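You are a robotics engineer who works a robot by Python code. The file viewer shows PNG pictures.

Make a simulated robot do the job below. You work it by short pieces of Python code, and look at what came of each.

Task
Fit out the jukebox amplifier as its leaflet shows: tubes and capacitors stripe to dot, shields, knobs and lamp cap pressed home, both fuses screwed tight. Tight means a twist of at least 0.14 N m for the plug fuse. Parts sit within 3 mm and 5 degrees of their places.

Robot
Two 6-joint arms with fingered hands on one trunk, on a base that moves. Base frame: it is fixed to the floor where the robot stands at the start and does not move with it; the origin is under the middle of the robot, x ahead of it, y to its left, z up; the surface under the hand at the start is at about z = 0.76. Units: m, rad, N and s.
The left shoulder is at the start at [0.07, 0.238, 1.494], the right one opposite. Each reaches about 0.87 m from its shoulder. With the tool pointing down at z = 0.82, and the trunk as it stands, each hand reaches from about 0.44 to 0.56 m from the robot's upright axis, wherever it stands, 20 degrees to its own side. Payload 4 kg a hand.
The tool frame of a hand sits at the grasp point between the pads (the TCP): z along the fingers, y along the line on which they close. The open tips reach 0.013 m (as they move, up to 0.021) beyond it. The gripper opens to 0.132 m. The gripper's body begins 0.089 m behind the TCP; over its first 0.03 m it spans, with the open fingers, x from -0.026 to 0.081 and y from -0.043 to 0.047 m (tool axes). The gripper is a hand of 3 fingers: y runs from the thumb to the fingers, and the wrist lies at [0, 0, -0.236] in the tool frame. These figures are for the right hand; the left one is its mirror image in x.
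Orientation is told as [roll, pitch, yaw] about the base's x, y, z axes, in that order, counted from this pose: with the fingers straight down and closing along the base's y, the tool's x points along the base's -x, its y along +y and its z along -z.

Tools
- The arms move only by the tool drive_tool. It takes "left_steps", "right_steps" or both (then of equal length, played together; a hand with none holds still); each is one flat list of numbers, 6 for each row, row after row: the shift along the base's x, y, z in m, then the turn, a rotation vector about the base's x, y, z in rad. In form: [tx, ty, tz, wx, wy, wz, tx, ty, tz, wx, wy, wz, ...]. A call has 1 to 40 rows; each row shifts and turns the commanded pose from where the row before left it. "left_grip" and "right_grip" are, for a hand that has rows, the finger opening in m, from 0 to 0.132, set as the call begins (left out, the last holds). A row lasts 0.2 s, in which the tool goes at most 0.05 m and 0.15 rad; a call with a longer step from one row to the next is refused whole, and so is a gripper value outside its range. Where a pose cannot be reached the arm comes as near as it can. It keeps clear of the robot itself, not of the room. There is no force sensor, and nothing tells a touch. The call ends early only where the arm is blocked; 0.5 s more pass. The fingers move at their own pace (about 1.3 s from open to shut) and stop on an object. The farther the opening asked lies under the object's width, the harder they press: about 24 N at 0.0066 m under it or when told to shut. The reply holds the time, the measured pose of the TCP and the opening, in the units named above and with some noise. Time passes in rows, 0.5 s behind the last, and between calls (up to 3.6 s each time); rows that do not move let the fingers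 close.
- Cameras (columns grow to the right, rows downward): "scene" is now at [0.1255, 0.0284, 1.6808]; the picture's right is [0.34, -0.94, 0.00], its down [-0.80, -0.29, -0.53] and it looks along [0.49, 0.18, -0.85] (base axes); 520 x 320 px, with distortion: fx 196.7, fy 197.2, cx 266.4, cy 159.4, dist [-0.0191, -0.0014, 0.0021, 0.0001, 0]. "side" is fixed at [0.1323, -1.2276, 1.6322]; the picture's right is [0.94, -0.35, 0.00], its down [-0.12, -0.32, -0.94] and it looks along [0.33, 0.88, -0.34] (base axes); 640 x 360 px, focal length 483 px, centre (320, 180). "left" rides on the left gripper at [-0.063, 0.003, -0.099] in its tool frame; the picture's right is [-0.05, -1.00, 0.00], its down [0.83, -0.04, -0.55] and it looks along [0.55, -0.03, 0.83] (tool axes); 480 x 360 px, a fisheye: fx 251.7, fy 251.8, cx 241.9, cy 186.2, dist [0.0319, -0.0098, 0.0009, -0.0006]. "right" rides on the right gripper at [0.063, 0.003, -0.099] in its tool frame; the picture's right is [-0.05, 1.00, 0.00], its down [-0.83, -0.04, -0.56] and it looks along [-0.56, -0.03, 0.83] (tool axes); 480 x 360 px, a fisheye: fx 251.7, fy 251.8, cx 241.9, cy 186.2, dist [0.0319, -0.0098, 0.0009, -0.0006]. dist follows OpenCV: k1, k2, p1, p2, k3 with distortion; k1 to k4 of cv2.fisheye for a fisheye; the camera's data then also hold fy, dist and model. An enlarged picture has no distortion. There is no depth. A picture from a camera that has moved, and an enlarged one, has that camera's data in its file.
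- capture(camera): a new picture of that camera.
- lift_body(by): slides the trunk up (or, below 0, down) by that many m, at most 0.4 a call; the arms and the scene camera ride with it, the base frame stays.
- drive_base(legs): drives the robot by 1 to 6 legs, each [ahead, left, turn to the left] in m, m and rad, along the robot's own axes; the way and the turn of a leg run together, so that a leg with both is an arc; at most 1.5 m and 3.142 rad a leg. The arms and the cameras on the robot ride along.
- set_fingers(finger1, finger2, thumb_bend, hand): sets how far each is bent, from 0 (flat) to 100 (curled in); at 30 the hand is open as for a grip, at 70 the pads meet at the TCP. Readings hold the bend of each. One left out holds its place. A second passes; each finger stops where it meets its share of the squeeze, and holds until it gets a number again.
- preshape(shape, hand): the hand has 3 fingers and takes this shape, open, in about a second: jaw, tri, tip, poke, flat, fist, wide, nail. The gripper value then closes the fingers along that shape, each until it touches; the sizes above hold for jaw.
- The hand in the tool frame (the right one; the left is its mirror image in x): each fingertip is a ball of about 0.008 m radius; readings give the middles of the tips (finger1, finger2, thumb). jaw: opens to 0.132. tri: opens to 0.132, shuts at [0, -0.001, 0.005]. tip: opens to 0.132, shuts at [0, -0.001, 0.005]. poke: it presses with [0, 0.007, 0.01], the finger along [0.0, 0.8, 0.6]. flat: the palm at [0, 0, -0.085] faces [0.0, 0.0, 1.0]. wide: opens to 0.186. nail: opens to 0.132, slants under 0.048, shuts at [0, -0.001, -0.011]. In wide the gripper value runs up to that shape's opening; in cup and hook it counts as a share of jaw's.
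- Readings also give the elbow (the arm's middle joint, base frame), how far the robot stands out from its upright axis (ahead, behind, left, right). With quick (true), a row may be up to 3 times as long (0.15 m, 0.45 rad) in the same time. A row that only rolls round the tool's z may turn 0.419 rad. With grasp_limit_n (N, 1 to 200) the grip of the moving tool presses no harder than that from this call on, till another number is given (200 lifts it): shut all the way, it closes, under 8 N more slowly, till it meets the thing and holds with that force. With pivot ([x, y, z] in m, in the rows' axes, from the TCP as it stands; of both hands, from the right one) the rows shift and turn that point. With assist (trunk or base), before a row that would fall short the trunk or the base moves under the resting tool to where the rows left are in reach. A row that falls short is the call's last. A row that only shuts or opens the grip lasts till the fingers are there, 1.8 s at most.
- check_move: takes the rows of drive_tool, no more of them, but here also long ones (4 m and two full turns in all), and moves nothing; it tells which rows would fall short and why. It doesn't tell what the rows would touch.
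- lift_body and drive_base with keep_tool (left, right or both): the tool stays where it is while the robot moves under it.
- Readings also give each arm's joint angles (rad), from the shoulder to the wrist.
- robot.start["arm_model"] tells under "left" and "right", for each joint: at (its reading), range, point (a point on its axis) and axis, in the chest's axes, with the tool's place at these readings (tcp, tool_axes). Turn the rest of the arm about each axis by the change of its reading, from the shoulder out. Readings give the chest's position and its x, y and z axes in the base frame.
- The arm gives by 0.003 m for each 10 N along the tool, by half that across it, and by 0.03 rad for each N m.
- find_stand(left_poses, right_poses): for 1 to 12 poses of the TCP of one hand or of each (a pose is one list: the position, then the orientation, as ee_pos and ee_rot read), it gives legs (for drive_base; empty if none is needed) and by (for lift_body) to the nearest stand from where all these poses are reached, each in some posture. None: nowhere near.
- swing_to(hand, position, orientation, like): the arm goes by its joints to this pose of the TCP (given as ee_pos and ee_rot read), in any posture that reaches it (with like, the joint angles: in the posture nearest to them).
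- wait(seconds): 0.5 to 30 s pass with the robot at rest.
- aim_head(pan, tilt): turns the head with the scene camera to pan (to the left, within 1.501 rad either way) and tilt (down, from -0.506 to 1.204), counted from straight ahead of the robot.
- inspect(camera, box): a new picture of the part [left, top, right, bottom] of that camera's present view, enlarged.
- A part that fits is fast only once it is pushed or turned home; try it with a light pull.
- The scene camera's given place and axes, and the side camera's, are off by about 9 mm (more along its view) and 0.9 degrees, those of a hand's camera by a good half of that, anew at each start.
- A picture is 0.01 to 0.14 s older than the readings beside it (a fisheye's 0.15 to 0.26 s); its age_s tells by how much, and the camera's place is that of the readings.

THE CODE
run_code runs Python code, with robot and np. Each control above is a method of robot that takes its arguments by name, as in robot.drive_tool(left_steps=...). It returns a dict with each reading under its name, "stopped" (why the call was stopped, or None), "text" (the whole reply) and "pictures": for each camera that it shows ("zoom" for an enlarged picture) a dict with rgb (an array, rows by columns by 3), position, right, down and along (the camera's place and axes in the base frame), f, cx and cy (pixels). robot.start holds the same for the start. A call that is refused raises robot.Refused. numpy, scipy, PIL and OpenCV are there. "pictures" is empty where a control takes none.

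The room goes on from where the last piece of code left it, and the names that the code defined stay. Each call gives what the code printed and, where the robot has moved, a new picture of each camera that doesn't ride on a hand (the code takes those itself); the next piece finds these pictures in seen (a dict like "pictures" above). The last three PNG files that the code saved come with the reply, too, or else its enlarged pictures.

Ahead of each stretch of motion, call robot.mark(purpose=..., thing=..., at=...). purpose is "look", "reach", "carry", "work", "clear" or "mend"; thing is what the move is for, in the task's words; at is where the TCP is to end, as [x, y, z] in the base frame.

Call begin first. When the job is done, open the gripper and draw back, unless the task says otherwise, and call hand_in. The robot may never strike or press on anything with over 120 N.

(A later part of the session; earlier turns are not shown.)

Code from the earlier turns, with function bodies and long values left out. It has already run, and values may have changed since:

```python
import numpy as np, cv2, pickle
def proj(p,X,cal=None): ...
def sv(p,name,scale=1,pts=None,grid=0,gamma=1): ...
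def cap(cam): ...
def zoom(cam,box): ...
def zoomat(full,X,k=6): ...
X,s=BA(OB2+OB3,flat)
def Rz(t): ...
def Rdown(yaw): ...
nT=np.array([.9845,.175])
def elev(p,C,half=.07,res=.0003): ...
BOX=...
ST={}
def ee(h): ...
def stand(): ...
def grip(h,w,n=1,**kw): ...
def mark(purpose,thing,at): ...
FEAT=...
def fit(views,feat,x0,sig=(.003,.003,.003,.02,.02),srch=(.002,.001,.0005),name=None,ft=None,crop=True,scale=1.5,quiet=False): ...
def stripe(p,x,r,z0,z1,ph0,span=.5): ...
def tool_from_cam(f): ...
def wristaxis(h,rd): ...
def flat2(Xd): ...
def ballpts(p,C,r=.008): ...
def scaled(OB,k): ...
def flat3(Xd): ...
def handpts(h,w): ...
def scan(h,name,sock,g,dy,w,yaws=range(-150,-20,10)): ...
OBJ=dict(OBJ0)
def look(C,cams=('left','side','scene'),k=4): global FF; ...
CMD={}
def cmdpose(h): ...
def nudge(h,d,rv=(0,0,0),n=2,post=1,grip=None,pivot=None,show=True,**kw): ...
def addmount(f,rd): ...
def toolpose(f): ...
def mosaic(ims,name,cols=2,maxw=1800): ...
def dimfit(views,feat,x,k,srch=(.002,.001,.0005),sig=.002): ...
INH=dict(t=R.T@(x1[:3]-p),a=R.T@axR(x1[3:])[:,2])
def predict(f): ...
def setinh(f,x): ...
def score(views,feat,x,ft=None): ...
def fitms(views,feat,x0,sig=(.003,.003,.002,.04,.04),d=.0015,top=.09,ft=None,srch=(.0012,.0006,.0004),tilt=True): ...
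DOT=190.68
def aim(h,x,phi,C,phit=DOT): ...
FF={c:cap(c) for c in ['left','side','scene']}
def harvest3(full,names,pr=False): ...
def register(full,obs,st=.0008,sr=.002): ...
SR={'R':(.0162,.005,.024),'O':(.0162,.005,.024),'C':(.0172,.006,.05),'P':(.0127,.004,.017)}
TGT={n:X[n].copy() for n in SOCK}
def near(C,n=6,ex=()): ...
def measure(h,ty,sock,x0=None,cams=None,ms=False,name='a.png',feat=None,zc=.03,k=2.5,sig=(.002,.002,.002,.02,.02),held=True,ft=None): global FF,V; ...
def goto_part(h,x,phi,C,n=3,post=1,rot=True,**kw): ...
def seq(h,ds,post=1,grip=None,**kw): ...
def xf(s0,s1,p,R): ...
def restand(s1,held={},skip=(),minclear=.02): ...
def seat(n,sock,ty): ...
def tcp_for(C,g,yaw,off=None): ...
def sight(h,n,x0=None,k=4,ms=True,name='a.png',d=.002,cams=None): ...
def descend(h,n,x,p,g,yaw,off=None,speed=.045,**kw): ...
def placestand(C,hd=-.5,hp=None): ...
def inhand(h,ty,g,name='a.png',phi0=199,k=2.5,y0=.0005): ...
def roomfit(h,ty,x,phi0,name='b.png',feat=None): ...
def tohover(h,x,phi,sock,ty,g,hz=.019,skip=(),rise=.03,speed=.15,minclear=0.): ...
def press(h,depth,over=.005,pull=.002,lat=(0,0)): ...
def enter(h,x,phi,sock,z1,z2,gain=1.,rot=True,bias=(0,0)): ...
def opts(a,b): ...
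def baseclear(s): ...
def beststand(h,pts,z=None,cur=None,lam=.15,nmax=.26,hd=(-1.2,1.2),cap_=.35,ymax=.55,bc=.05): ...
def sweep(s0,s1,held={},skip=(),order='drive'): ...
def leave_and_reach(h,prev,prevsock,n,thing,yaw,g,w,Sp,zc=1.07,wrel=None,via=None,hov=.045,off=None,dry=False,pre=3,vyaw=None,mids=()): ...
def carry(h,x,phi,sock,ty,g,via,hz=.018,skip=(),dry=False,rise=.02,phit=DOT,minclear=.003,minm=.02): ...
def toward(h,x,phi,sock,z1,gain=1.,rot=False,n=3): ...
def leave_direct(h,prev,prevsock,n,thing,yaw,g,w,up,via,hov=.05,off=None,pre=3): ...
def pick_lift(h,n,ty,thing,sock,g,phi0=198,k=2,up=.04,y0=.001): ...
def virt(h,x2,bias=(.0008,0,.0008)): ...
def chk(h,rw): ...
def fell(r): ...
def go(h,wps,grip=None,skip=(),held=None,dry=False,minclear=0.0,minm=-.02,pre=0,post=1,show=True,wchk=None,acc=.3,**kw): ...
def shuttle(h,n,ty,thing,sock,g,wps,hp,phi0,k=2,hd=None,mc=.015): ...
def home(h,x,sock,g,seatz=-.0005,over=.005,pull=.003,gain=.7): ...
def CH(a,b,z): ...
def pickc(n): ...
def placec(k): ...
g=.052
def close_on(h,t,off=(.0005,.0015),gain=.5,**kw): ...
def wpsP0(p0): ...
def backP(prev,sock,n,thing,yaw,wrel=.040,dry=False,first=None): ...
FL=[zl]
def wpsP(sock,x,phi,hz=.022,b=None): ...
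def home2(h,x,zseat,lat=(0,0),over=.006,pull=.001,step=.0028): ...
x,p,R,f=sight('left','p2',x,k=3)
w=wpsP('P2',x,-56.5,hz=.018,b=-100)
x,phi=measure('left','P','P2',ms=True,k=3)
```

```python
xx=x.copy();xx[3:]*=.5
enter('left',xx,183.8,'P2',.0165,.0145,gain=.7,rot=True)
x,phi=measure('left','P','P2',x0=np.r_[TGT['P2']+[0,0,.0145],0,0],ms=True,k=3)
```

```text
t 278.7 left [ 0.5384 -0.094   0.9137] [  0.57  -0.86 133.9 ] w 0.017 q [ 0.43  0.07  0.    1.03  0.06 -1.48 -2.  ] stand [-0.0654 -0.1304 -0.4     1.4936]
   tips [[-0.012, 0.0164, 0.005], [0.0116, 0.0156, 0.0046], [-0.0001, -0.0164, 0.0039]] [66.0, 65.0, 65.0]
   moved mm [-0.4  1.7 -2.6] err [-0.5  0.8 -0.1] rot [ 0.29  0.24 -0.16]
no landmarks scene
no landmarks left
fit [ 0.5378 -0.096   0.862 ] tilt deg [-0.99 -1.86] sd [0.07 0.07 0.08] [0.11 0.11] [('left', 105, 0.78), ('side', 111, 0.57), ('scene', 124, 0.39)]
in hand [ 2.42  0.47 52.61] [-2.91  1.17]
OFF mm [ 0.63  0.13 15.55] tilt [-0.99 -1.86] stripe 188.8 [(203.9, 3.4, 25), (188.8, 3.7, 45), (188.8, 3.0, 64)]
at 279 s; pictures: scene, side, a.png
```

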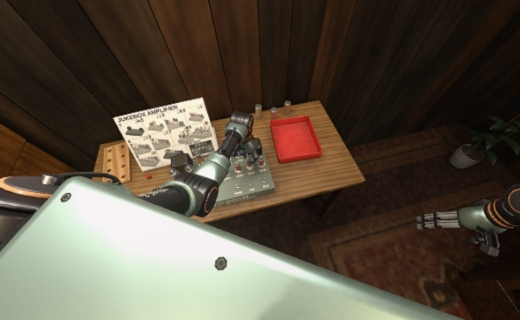

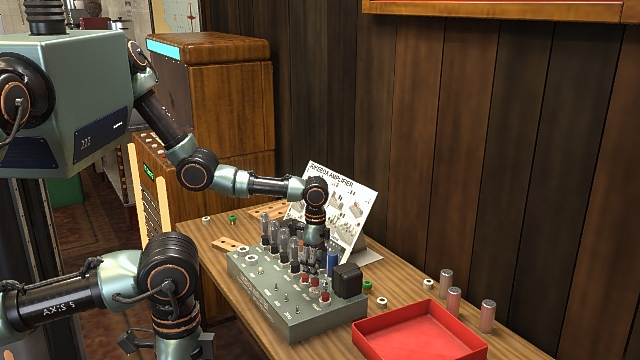

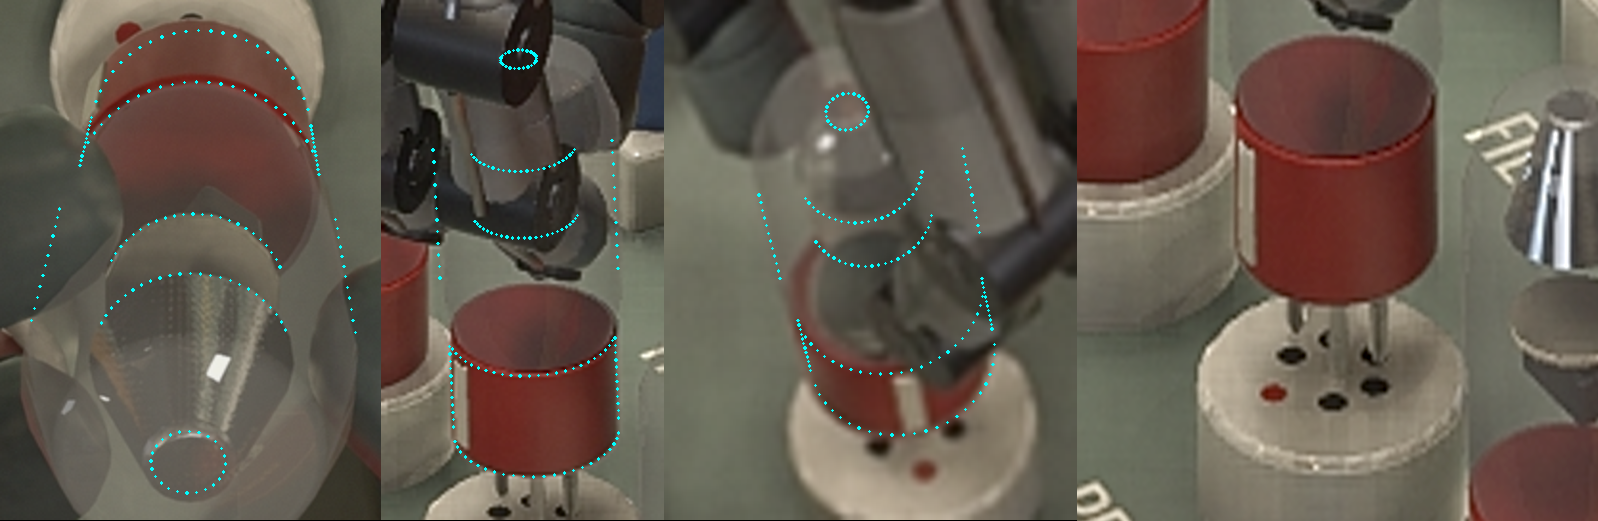

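```python
def measure2(h,ty,sock,x0,feat2,k=3,zc=.02,cams=('side','scene'),gin=None,name='a.png',ms=True):
    global FF
    FF={c:cap(c) for c in (h,)+tuple(cams)}
    xp=predict(FF[h]);z=zoomat(FF[h],xp[:3]+[0,0,zc],k)
    xh,i1=fitms([z],FEAT[ty],xp,d=.0008,sig=(.002,.002,.001,.03,.03),srch=(.001,.0006,.0004));setinh(FF[h],xh)
    V=[zoomat(FF[c],np.array(x0[:3])+[0,0,zc],6) for c in cams]
    x,i2=(fitms if ms else fit)(V,feat2,np.r_[x0[:3],xh[3:]],sig=(.002,.002,.002,1e-4,1e-4),**(dict(tilt=False,d=.001) if ms else {}))
    st=[stripe(v_,x,*SR[ty],np.radians(DOT)) for v_ in V] if ty in SR else []
    print('OFF mm',((x[:3]-TGT[sock])*1000).round(2),'tilt',np.degrees(x[3:]).round(2),'hand-only',((xh[:3]-TGT[sock])*1000).round(2),st)
    ims=i1+i2
    if 'side' in FF: ims.append(sv(elev(zoomat(FF['side'],x[:3]),x[:3]-[0,0,.002],.0325,.000125),None,1,gamma=.8))
    mosaic(ims,name,4);return x,st
INH.update(t=np.array([0,.0012,.052]),a=np.array([0,0,-1.]))
x,st=measure2('left','P','P2',TGT['P2']+[0,0,.0155],FEAT['P'][:3])
```

```text
fit [ 0.5362 -0.0953  0.8632] tilt deg [-0.29 -0.76] sd [0.11 0.08 0.41] [0.15 0.15] [('left', 117, 0.79)]
in hand [ 0.74  1.11 51.47] [-1.64  0.87]
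fit [ 0.5378 -0.0955  0.8618] tilt deg [-0.29 -0.76] sd [0.11 0.15 0.15] [0.01 0.01] [('side', 68, 0.69), ('scene', 57, 0.74)]
OFF mm [ 0.66  0.67 15.31] tilt [-0.29 -0.76] hand-only [-0.98  0.88 16.72] [(188.2, 3.8, 46), (191.4, 3.0, 64)]
at 279 s; pictures: a.png
```

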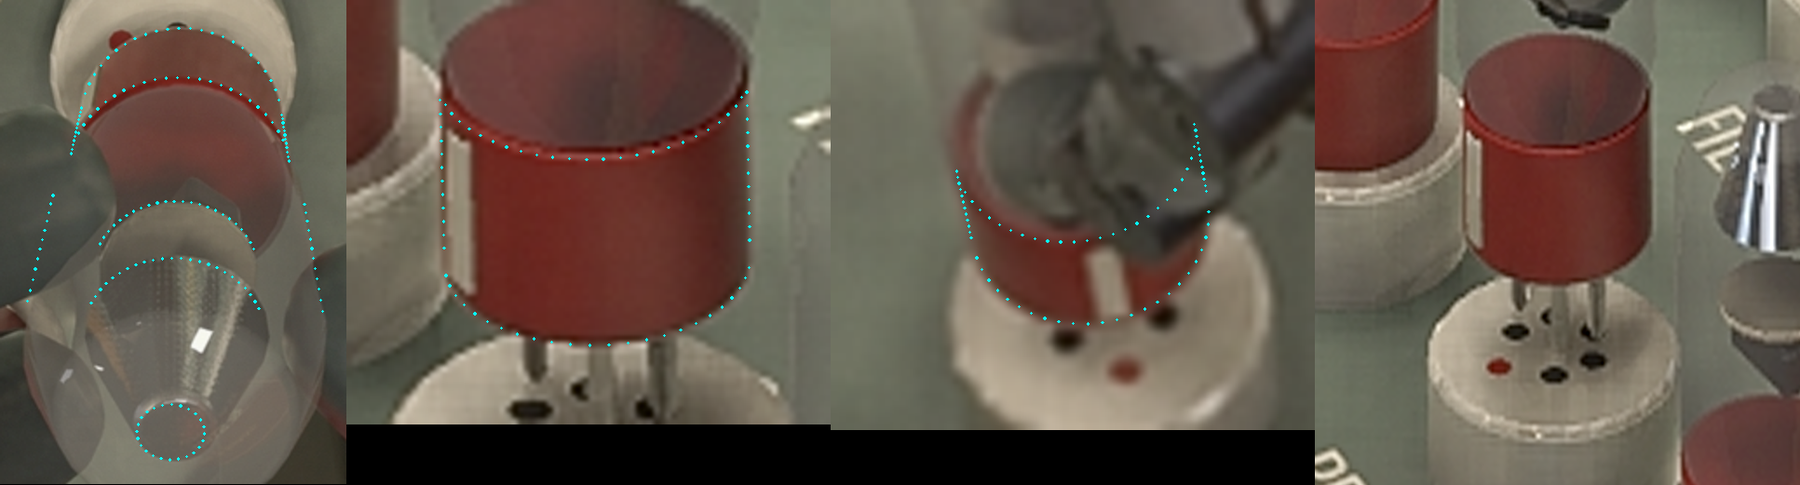

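```python
enter('left',x,None,'P2',.0135,.009,gain=.6,rot=False)
x,st=measure2('left','P','P2',TGT['P2']+[0,0,.009],FEAT['P'][:3])
```

```text
t 279.8 left [ 0.5372 -0.0959  0.9074] [  0.57  -0.86 133.9 ] w 0.017 q [ 0.44  0.06  0.    1.    0.06 -1.45 -2.01] stand [-0.0654 -0.1304 -0.4     1.4937]
   tips [[-0.012, 0.0164, 0.005], [0.0116, 0.0156, 0.0046], [-0.0001, -0.0164, 0.0039]] [66.0, 65.0, 65.0]
   moved mm [-1.2 -1.9 -6.3] err [-1.3 -0.7 -0.1] rot [ 0.29  0.24 -0.16]
fit [ 0.5367 -0.0959  0.8552] tilt deg [-0.28 -0.89] sd [0.11 0.08 0.41] [0.15 0.13] [('left', 123, 0.82)]
in hand [ 0.53  1.05 51.21] [-1.63  0.9 ]
fit [ 0.537  -0.096   0.8543] tilt deg [-0.28 -0.89] sd [0.1  0.16 0.16] [0.01 0.01] [('side', 69, 0.74), ('scene', 52, 0.69)]
OFF mm [-0.14  0.17  7.89] tilt [-0.28 -0.89] hand-only [-0.44  0.23  8.79] [(189.0, 3.7, 43), (191.2, 3.0, 56)]
at 280 s; pictures: scene, side, a.png
```

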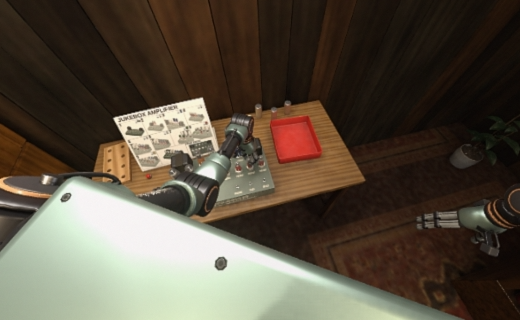

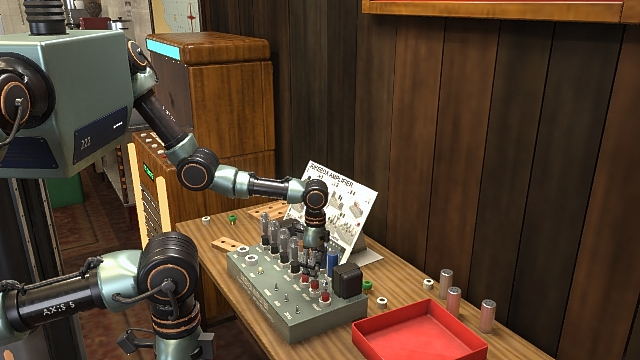

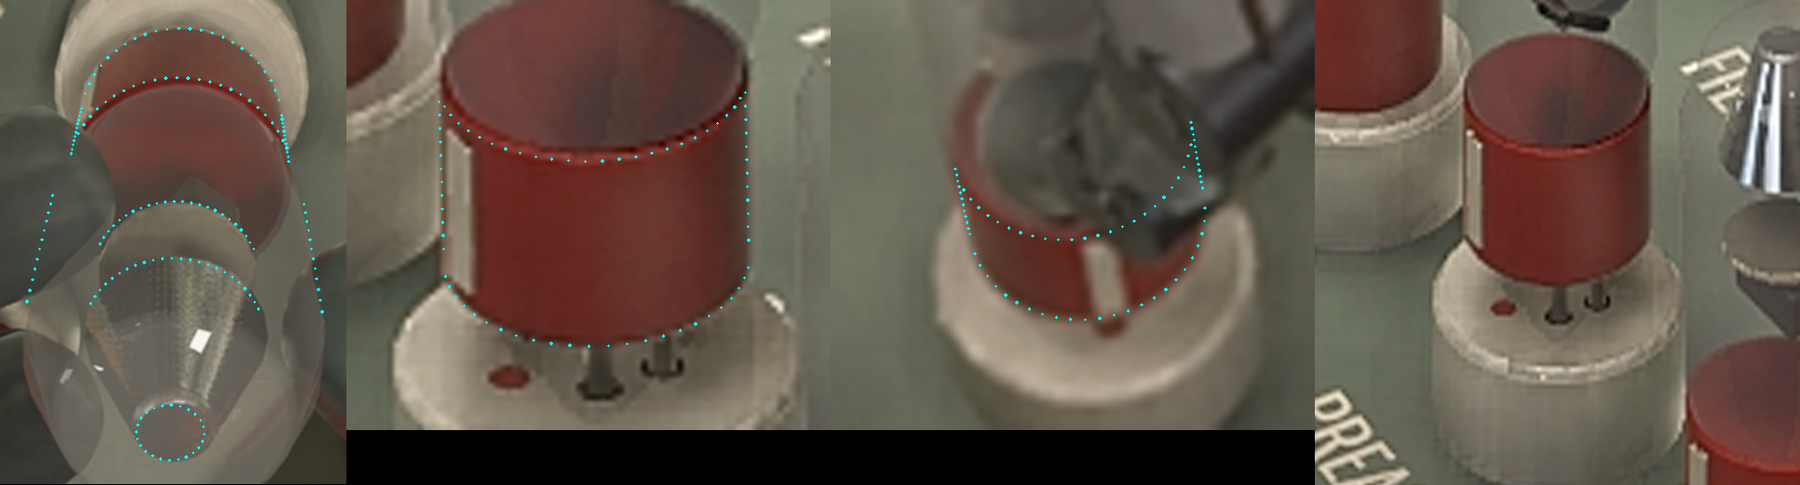

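```python
mark('work','third preamp tube',TGT['P2']+[0,0,.051])
home2('left',x,TGT['P2'][2]-.0005,lat=(.0005,-.0001),over=.007,pull=.0006)
x,st=measure2('left','P','P2',TGT['P2']+[0,0,.0],FEAT['P'][:3]);print(CMD['left'][0],ee('left')[0])
```

```text
seat hand z 0.899
t 282.4 left [ 0.538  -0.0962  0.8981] [  0.57  -0.92 133.9 ] w 0.0169 q [ 0.45  0.06  0.    0.95  0.06 -1.42 -2.01] stand [-0.0654 -0.1304 -0.4     1.4927]
   tips [[-0.0125, 0.0149, 0.0052], [0.0116, 0.0156, 0.0046], [-0.0001, -0.0164, 0.0039]] [66.0, 65.0, 65.0]
   moved mm [ 0.8 -0.3 -9.3] err [-1.  -0.9 -1.5] rot [ 0.33  0.28 -0.16]
fit [ 0.5356 -0.0958  0.8473] tilt deg [ 0.29 -0.33] sd [0.1  0.08 0.4 ] [0.15 0.14] [('left', 118, 0.83)]
in hand [ 0.19  1.24 51.25] [-1.02  0.83]
fit [ 0.5372 -0.0959  0.8457] tilt deg [ 0.29 -0.33] sd [0.11 0.15 0.15] [0.01 0.01] [('side', 69, 0.74), ('scene', 55, 0.71)]
OFF mm [ 0.02  0.25 -0.73] tilt [ 0.29 -0.33] hand-only [-1.51  0.34  0.87] [(188.2, 3.0, 41), (191.0, 3.0, 52)]
[ 0.539  -0.0953  0.8996] [ 0.538  -0.0962  0.8981]
at 282 s; pictures: scene, side, a.png
```

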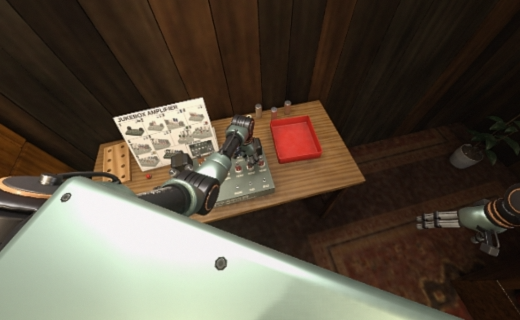

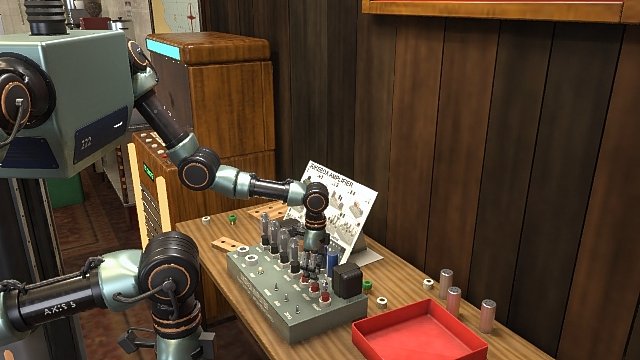

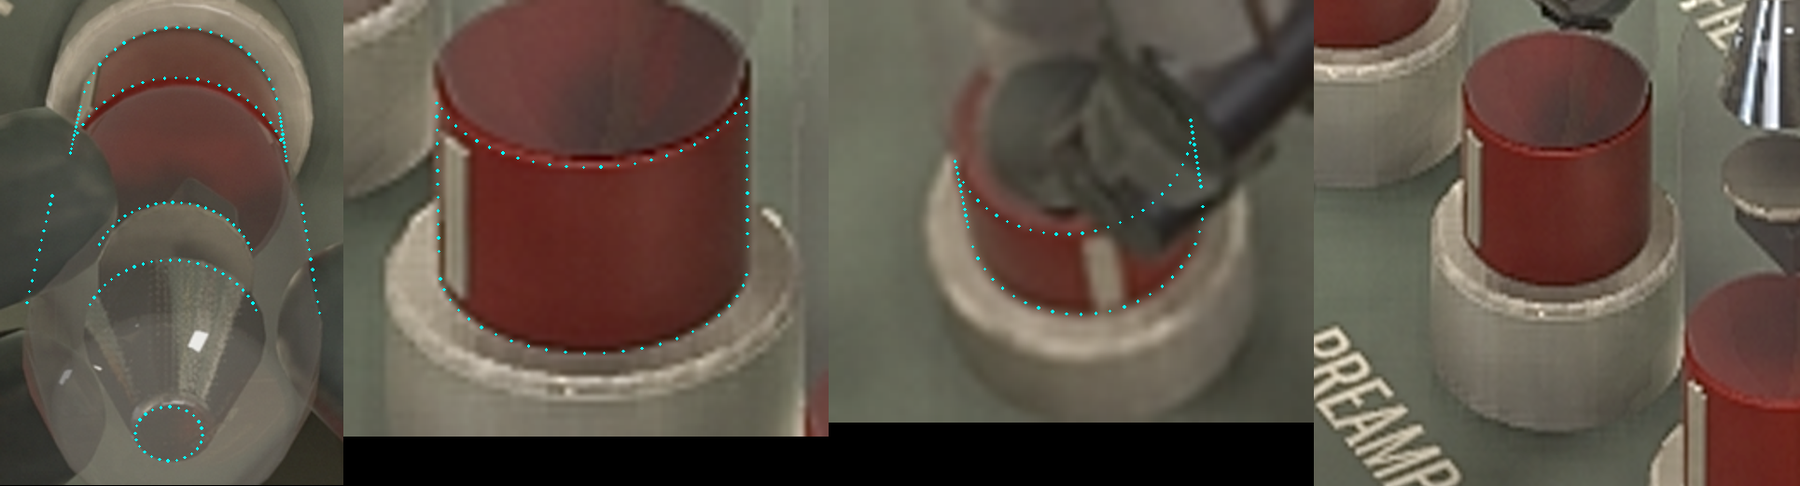

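```python
seat('p2','P2','P')
F={c:cap(c) for c in ['side','scene']}
ims=[]
for n in ['sh0','sh1','sh2']:
    C=OBJ[n][1]+[0,0,.045]
    for c in F: ims.append(sv(elev(zoomat(F[c],C,6),C,.06,.0002),None,1))
mosaic([ims[i] for i in (0,2,4,1,3,5)],'a.png',3)
Lc,LR,Ld=BOX['leaflet']
z=zoomat(F['scene'],Lc,4);mosaic([sv(z,None,2)],'b.png',1)
```

```text
at 282 s; pictures: a.png, b.png
```

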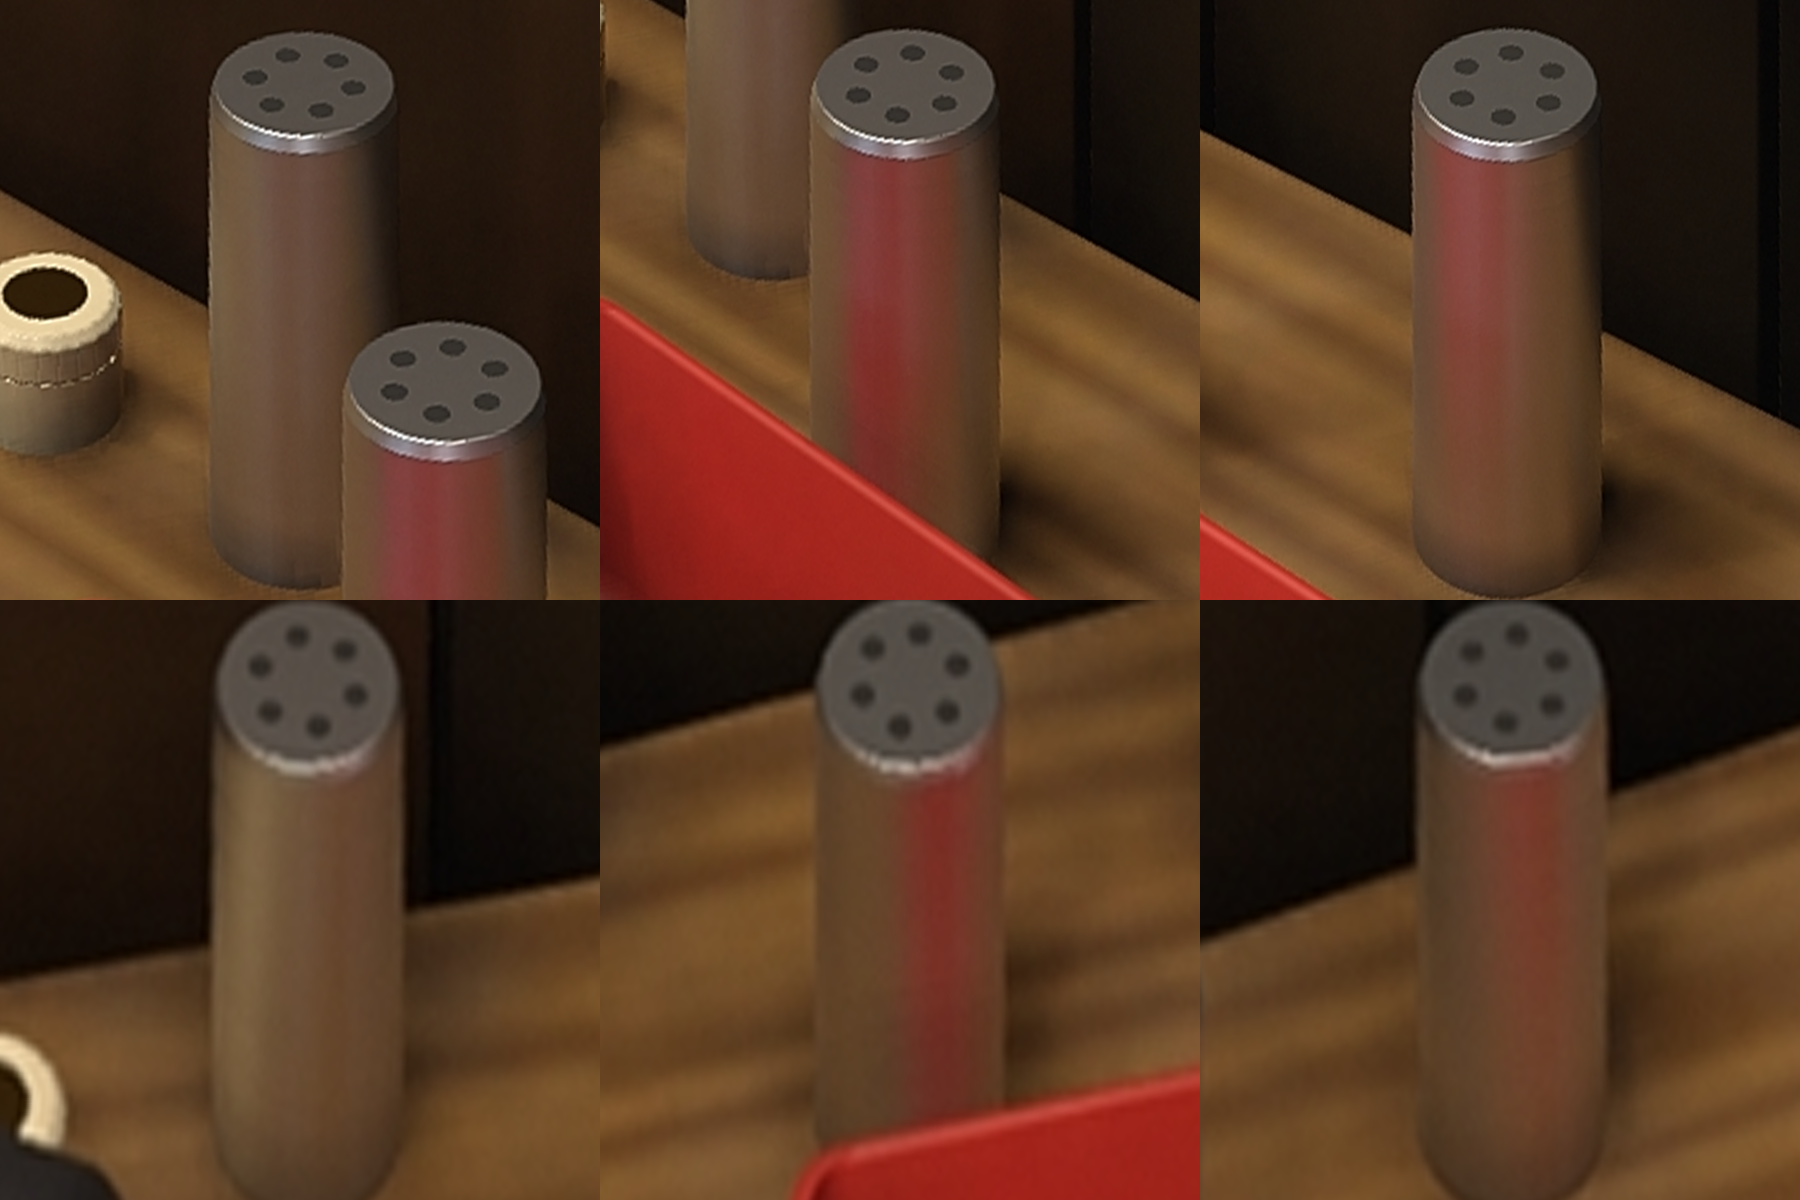

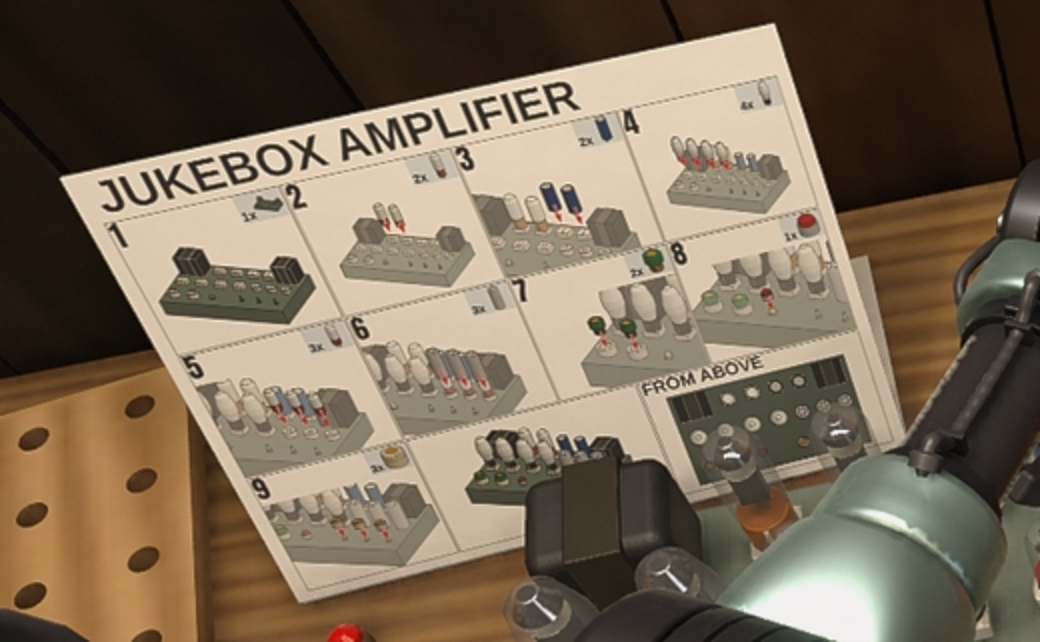

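```python
fe=[('c',.0003,.0188,'low'),('s',.004,.084,.0188,.0188),('c',.0895,.0176,'all')]
Vs=[];xs=[];ims=[]
for n in ['sh0','sh1','sh2']:
    C=np.r_[OBJ[n][1][:2],.7595];V=[zoomat(F[c],C+[0,0,.045],6) for c in F]
    x,im=fitms(V,fe,C,sig=(.004,.004,3e-4,1e-4,1e-4),tilt=False,d=.002);Vs+=V;xs+=[x,x]
for it in range(2):
    fe=[fe[0],dimfit(Vs,fe,xs,1),dimfit(Vs,fe,xs,2)]
    for i in range(3):
        x,im=fit(Vs[2*i:2*i+2],fe,xs[2*i],sig=(.002,.002,3e-4,1e-4,1e-4),srch=(.0006,.0004));xs[2*i]=xs[2*i+1]=x
        if it: ims+=im
mosaic(ims,'a.png',6);FEAT['S']=fe
for i,n in enumerate(['sh0','sh1','sh2']): OBJ[n]=('S',np.r_[xs[2*i][:2],.7595]);print(n,OBJ[n][1],OBJ[n][1][:2]@nT)
for n,C in [('fuseR',X['fuseR']),('knobR1',X['knobR1']),('knobR2',X['knobR2']),('fuseL',X['fuseL']),('knobL',X['knobL'])]: OBJ[n]=(OBJ[n][0],np.r_[C[:2],.7595])
for n,k in [('sh0','P1'),('sh1','P2'),('sh2','P3')]:
    pts=[np.r_[OBJ[n][1][:2],z] for z in(.84,.93)]+[np.r_[TGT[k][:2],z] for z in(.91,1.02)]
    print(n,k,beststand('right',pts),beststand('right',pts[:2]),beststand('right',pts[2:]))
```

```text
fit [ 0.9486 -0.1532  0.7598] tilt deg [-0.  0.] sd [0.15 0.15 0.15] [0.01 0.01] [('side', 59, 0.86), ('scene', 71, 0.82)]
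fit [ 0.9121 -0.2448  0.7598] tilt deg [0. 0.] sd [0.15 0.13 0.14] [0.01 0.01] [('side', 49, 0.8), ('scene', 49, 0.86)]
fit [ 0.9629 -0.3326  0.7599] tilt deg [-0.  0.] sd [0.14 0.13 0.14] [0.01 0.01] [('side', 71, 0.82), ('scene', 70, 0.84)]
('s', 0.004, 0.084, 0.0188, 0.0188) -> [0.019  0.0189] inl 0.92 135
('c', 0.0895, 0.0176, 'all') -> [0.0895 0.0178] inl 0.77 143
fit [ 0.9486 -0.1532  0.7598] tilt deg [0. 0.] sd [0.14 0.14 0.14] [0.01 0.01] [('side', 59, 0.86), ('scene', 71, 0.9)]
fit [ 0.912  -0.2448  0.7598] tilt deg [0. 0.] sd [0.14 0.13 0.14] [0.01 0.01] [('side', 48, 0.94), ('scene', 50, 0.8)]
fit [ 0.963  -0.3327  0.7599] tilt deg [-0.  0.] sd [0.13 0.12 0.13] [0.01 0.01] [('side', 71, 0.82), ('scene', 69, 0.88)]
('s', 0.004, 0.084, np.float64(0.01895090301044278), np.float64(0.018910670759581923)) -> [0.019  0.0189] inl 0.93 134
('c', np.float64(0.08945014293948866), np.float64(0.017805676271537285), 'all') -> [0.0893 0.018 ] inl 0.72 141
fit [ 0.9487 -0.1532  0.7597] tilt deg [0. 0.] sd [0.14 0.14 0.14] [0.01 0.01] [('side', 59, 0.86), ('scene', 71, 0.86)]
fit [ 0.912  -0.2448  0.7598] tilt deg [0. 0.] sd [0.14 0.13 0.15] [0.01 0.01] [('side', 48, 0.85), ('scene', 50, 0.82)]
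fit [ 0.963  -0.3326  0.7598] tilt deg [-0.  0.] sd [0.13 0.12 0.13] [0.01 0.01] [('side', 71, 0.8), ('scene', 69, 0.86)]
sh0 [ 0.9487 -0.1532  0.7595] 0.907135301957095
sh1 [ 0.912  -0.2448  0.7595] 0.8549797000797119
sh2 [ 0.963  -0.3326  0.7595] 0.8898321370384715
sh0 P1 (array([ 0.223, -0.19 ,  1.2  ,  1.477]), np.float64(0.107)) (array([ 0.217, -0.172,  0.971,  1.391]), np.float64(0.419)) (array([-0.123, -0.043,  0.906,  1.477]), np.float64(0.406))
sh1 P2 (array([ 0.208, -0.242,  1.2  ,  1.495]), np.float64(0.172)) (array([ 0.224, -0.096,  0.704,  1.429]), np.float64(0.408)) (array([-0.153, -0.103,  0.889,  1.475]), np.float64(0.403))
sh2 P3 (array([ 0.242, -0.302,  1.2  ,  1.483]), np.float64(0.127)) (array([ 0.232, -0.322,  0.941,  1.366]), np.float64(0.363)) (array([-0.174, -0.18 ,  0.95 ,  1.434]), np.float64(0.372))
at 282 s; pictures: a.png
```

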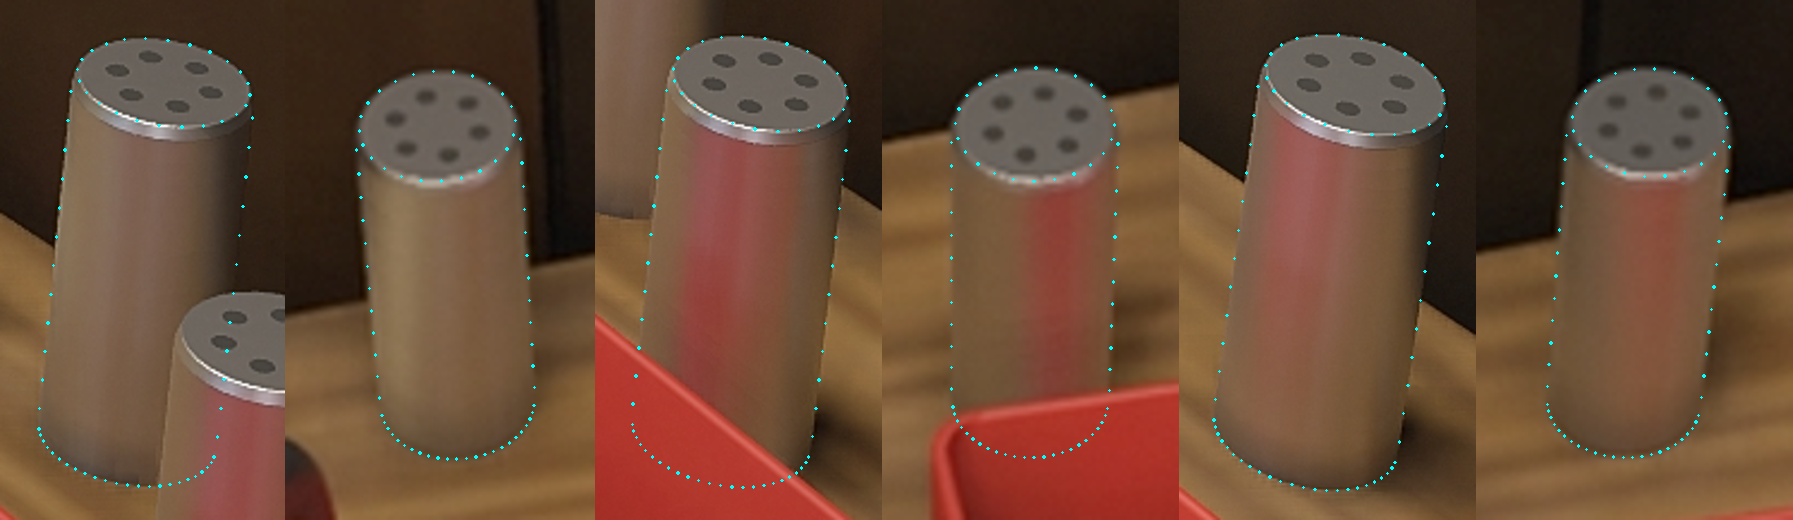

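```python
for h,hd in [('left',(-1.75,0)),('right',(0,1.75))]:
    for n,k in [('sh0','P1'),('sh1','P2'),('sh2','P3')]:
        pts=[np.r_[OBJ[n][1][:2],z] for z in(.84,.90)]+[np.r_[TGT[k][:2],z] for z in(.91,1.02)]
        s,m=beststand(h,pts,hd=hd);print(h,n,k,s,m,'n',round(s[:2]@nT,3))
    pts=[np.r_[OBJ[n][1][:2],z] for n in['sh0','sh1','sh2'] for z in(.84,.90)]+[np.r_[TGT[k][:2],z] for k in['P1','P3'] for z in(.91,1.02)]
    s,m=beststand(h,pts,hd=hd);print(h,'all',s,m,round(s[:2]@nT,3))
    q,m=ARM[h].solve(s,np.array(pts),Rdown(0))[:2];print(np.c_[q,m.min(1) if m.ndim>1 else m].round(2))
print({k:ST[k] for k in ST if 'out' in k or 'stand' in k or 'chest' in k})
f=cap('side');s=stand()
pp=[np.r_[s[:2]+Rz(s[2])[:2,:2]@np.array([a,b]),.76] for a,b in[(0,0),(-.1,0),(-.2,0),(.1,0),(0,-.1),(-.1,-.1)]]
z=zoom('side',[0,100,340,360]);mosaic([sv(z,None,2,pts=np.array(pp))],'a.png',1)
```

```text
left sh0 P1 [ 0.25   0.05  -1.395  1.495] -0.014 n 0.255
left sh1 P2 [ 0.254  0.029 -1.395  1.495] 0.026 n 0.255
left sh2 P3 [ 0.276 -0.095 -1.395  1.495] -0.037 n 0.255
left all [ 0.243 -0.039 -1.25   1.402] -0.187 0.232
[[-0.12  0.93 -0.    1.09  1.03 -1.19  2.41  0.42]
 [-0.29  1.14 -0.    1.3   1.23 -1.18  2.56  0.21]
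 [ 0.11  0.74  0.    1.1   0.76 -1.34  2.5   0.61]
 [ 0.03  0.87  0.    1.31  0.88 -1.44  2.62  0.48]
 [ 0.81  0.58  0.    0.19  0.43 -1.13  2.18 -0.09]
 [ 0.61  0.64  0.    0.68  0.52 -1.42  2.33  0.19]
 [-1.17  0.33 -0.    2.49  0.13 -1.31  3.09 -0.02]
 [-1.24  0.63 -0.    2.7   0.2  -1.41 -2.89 -0.19]
 [-0.7   0.12 -0.    2.39  0.09 -1.68  2.91  0.13]
 [-0.6   0.28 -0.    2.7   0.26 -2.07  3.11 -0.18]]
right sh0 P1 [ 0.27  -0.321  1.635  1.495] 0.198 n 0.21
right sh1 P2 [ 0.225 -0.352  1.503  1.495] 0.237 n 0.16
right sh2 P3 [ 0.255 -0.333  1.3    1.493] 0.159 n 0.193
right all [ 0.255 -0.321  1.409  1.495] 0.092 0.195
[[ 0.1   0.77  0.    0.52  0.99 -0.97 -0.98  0.09]
 [-0.19  0.93 -0.    0.96  1.13 -1.06 -0.72  0.42]
 [-0.43  0.88 -0.    0.97  1.23 -0.84 -0.78  0.47]
 [-0.73  1.12 -0.    1.26  1.41 -0.75 -0.58  0.23]
 [-0.36  0.89 -0.    0.58  1.53 -0.81 -1.27  0.12]
 [-0.79  1.11 -0.    0.99  1.77 -0.7  -1.03  0.24]
 [-0.3  -0.05 -0.    1.85 -0.05 -1.56 -0.17  0.12]
 [-0.27 -0.07 -0.    2.18 -0.08 -1.91 -0.21  0.1 ]
 [-0.64  0.14 -0.    2.06  0.11 -1.43 -0.1   0.31]
 [-0.67  0.26 -0.    2.42  0.21 -1.74  0.04  0.09]]
{'stands out': [0.583, 0.267, 0.329, 0.562], 'chest position': [-0.06, -0.1346, 1.4927], 'chest axes': [[0.9206, -0.3906, -0.0027], [0.3906, 0.9206, 0.0002], [0.0024, -0.0013, 1.0]], "left joints allow a turn about the tool's z of": [0.873, -4.887], 'left hand out of reach, approached as far as the arm can': "row 17 (row 17: the arm would meet the robot's body; short by 0.021 m and 0.0 rad)"}
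Traceback (most recent call last):
  File "code156", line 11, in <module>
    z=zoom('side',[0,100,340,360]);mosaic([sv(z,None,2,pts=np.array(pp))],'a.png',1)
                                           ~~^^^^^^^^^^^^^^^^^^^^^^^^^^^
ValueError: too many values to unpack (expected 2)
at 282 s; pictures: 1374_zoom.png
```

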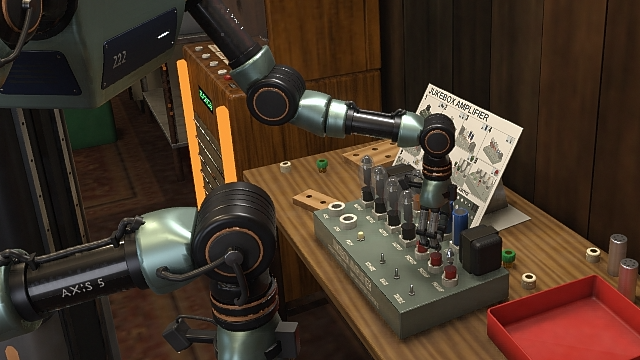

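```python
f=cap('side')
pL=ee('left')[0];pR=ee('right')[0]
ims=[]
for C in [pL+[0,0,.17],pR+[0,0,.17]]:
    z=zoomat(f,C,2.5 if C[1]>-.3 else 1.3);ims.append(sv(elev(z,C,.16,.0004),None,1,grid=50,gamma=.7))
mosaic(ims,'a.png',2)
# wall: table back edge and the wall
z=zoomat(f,np.array([.99,-.25,.76]),4)
t=np.array([-nT[1],nT[0]])
P=np.array([np.r_[nT*n+t*s,.7595] for n in(.94,.95,.96,.97,.98) for s in np.linspace(-.55,-.25,13)])
mosaic([sv(z,None,2.5,pts=proj(z,P),gamma=.6)],'b.png',1)
print(ARM['right'].S,ARM['right'].E,ARM['right'].W,ARM['right'].rg)
```

```text
[ 0.066  -0.2403  0.0002] [ 0.0968 -0.2398 -0.3203] [ 0.0678 -0.2392 -0.6359] [[-1.1519  2.9671]
 [-0.17    2.5656]
 [ 0.      0.    ]
 [ 0.0349  2.5133]
 [-2.8623  2.8623]
 [-2.0071  2.0071]
 [-3.002   3.002 ]]
at 282 s; pictures: a.png, b.png
```

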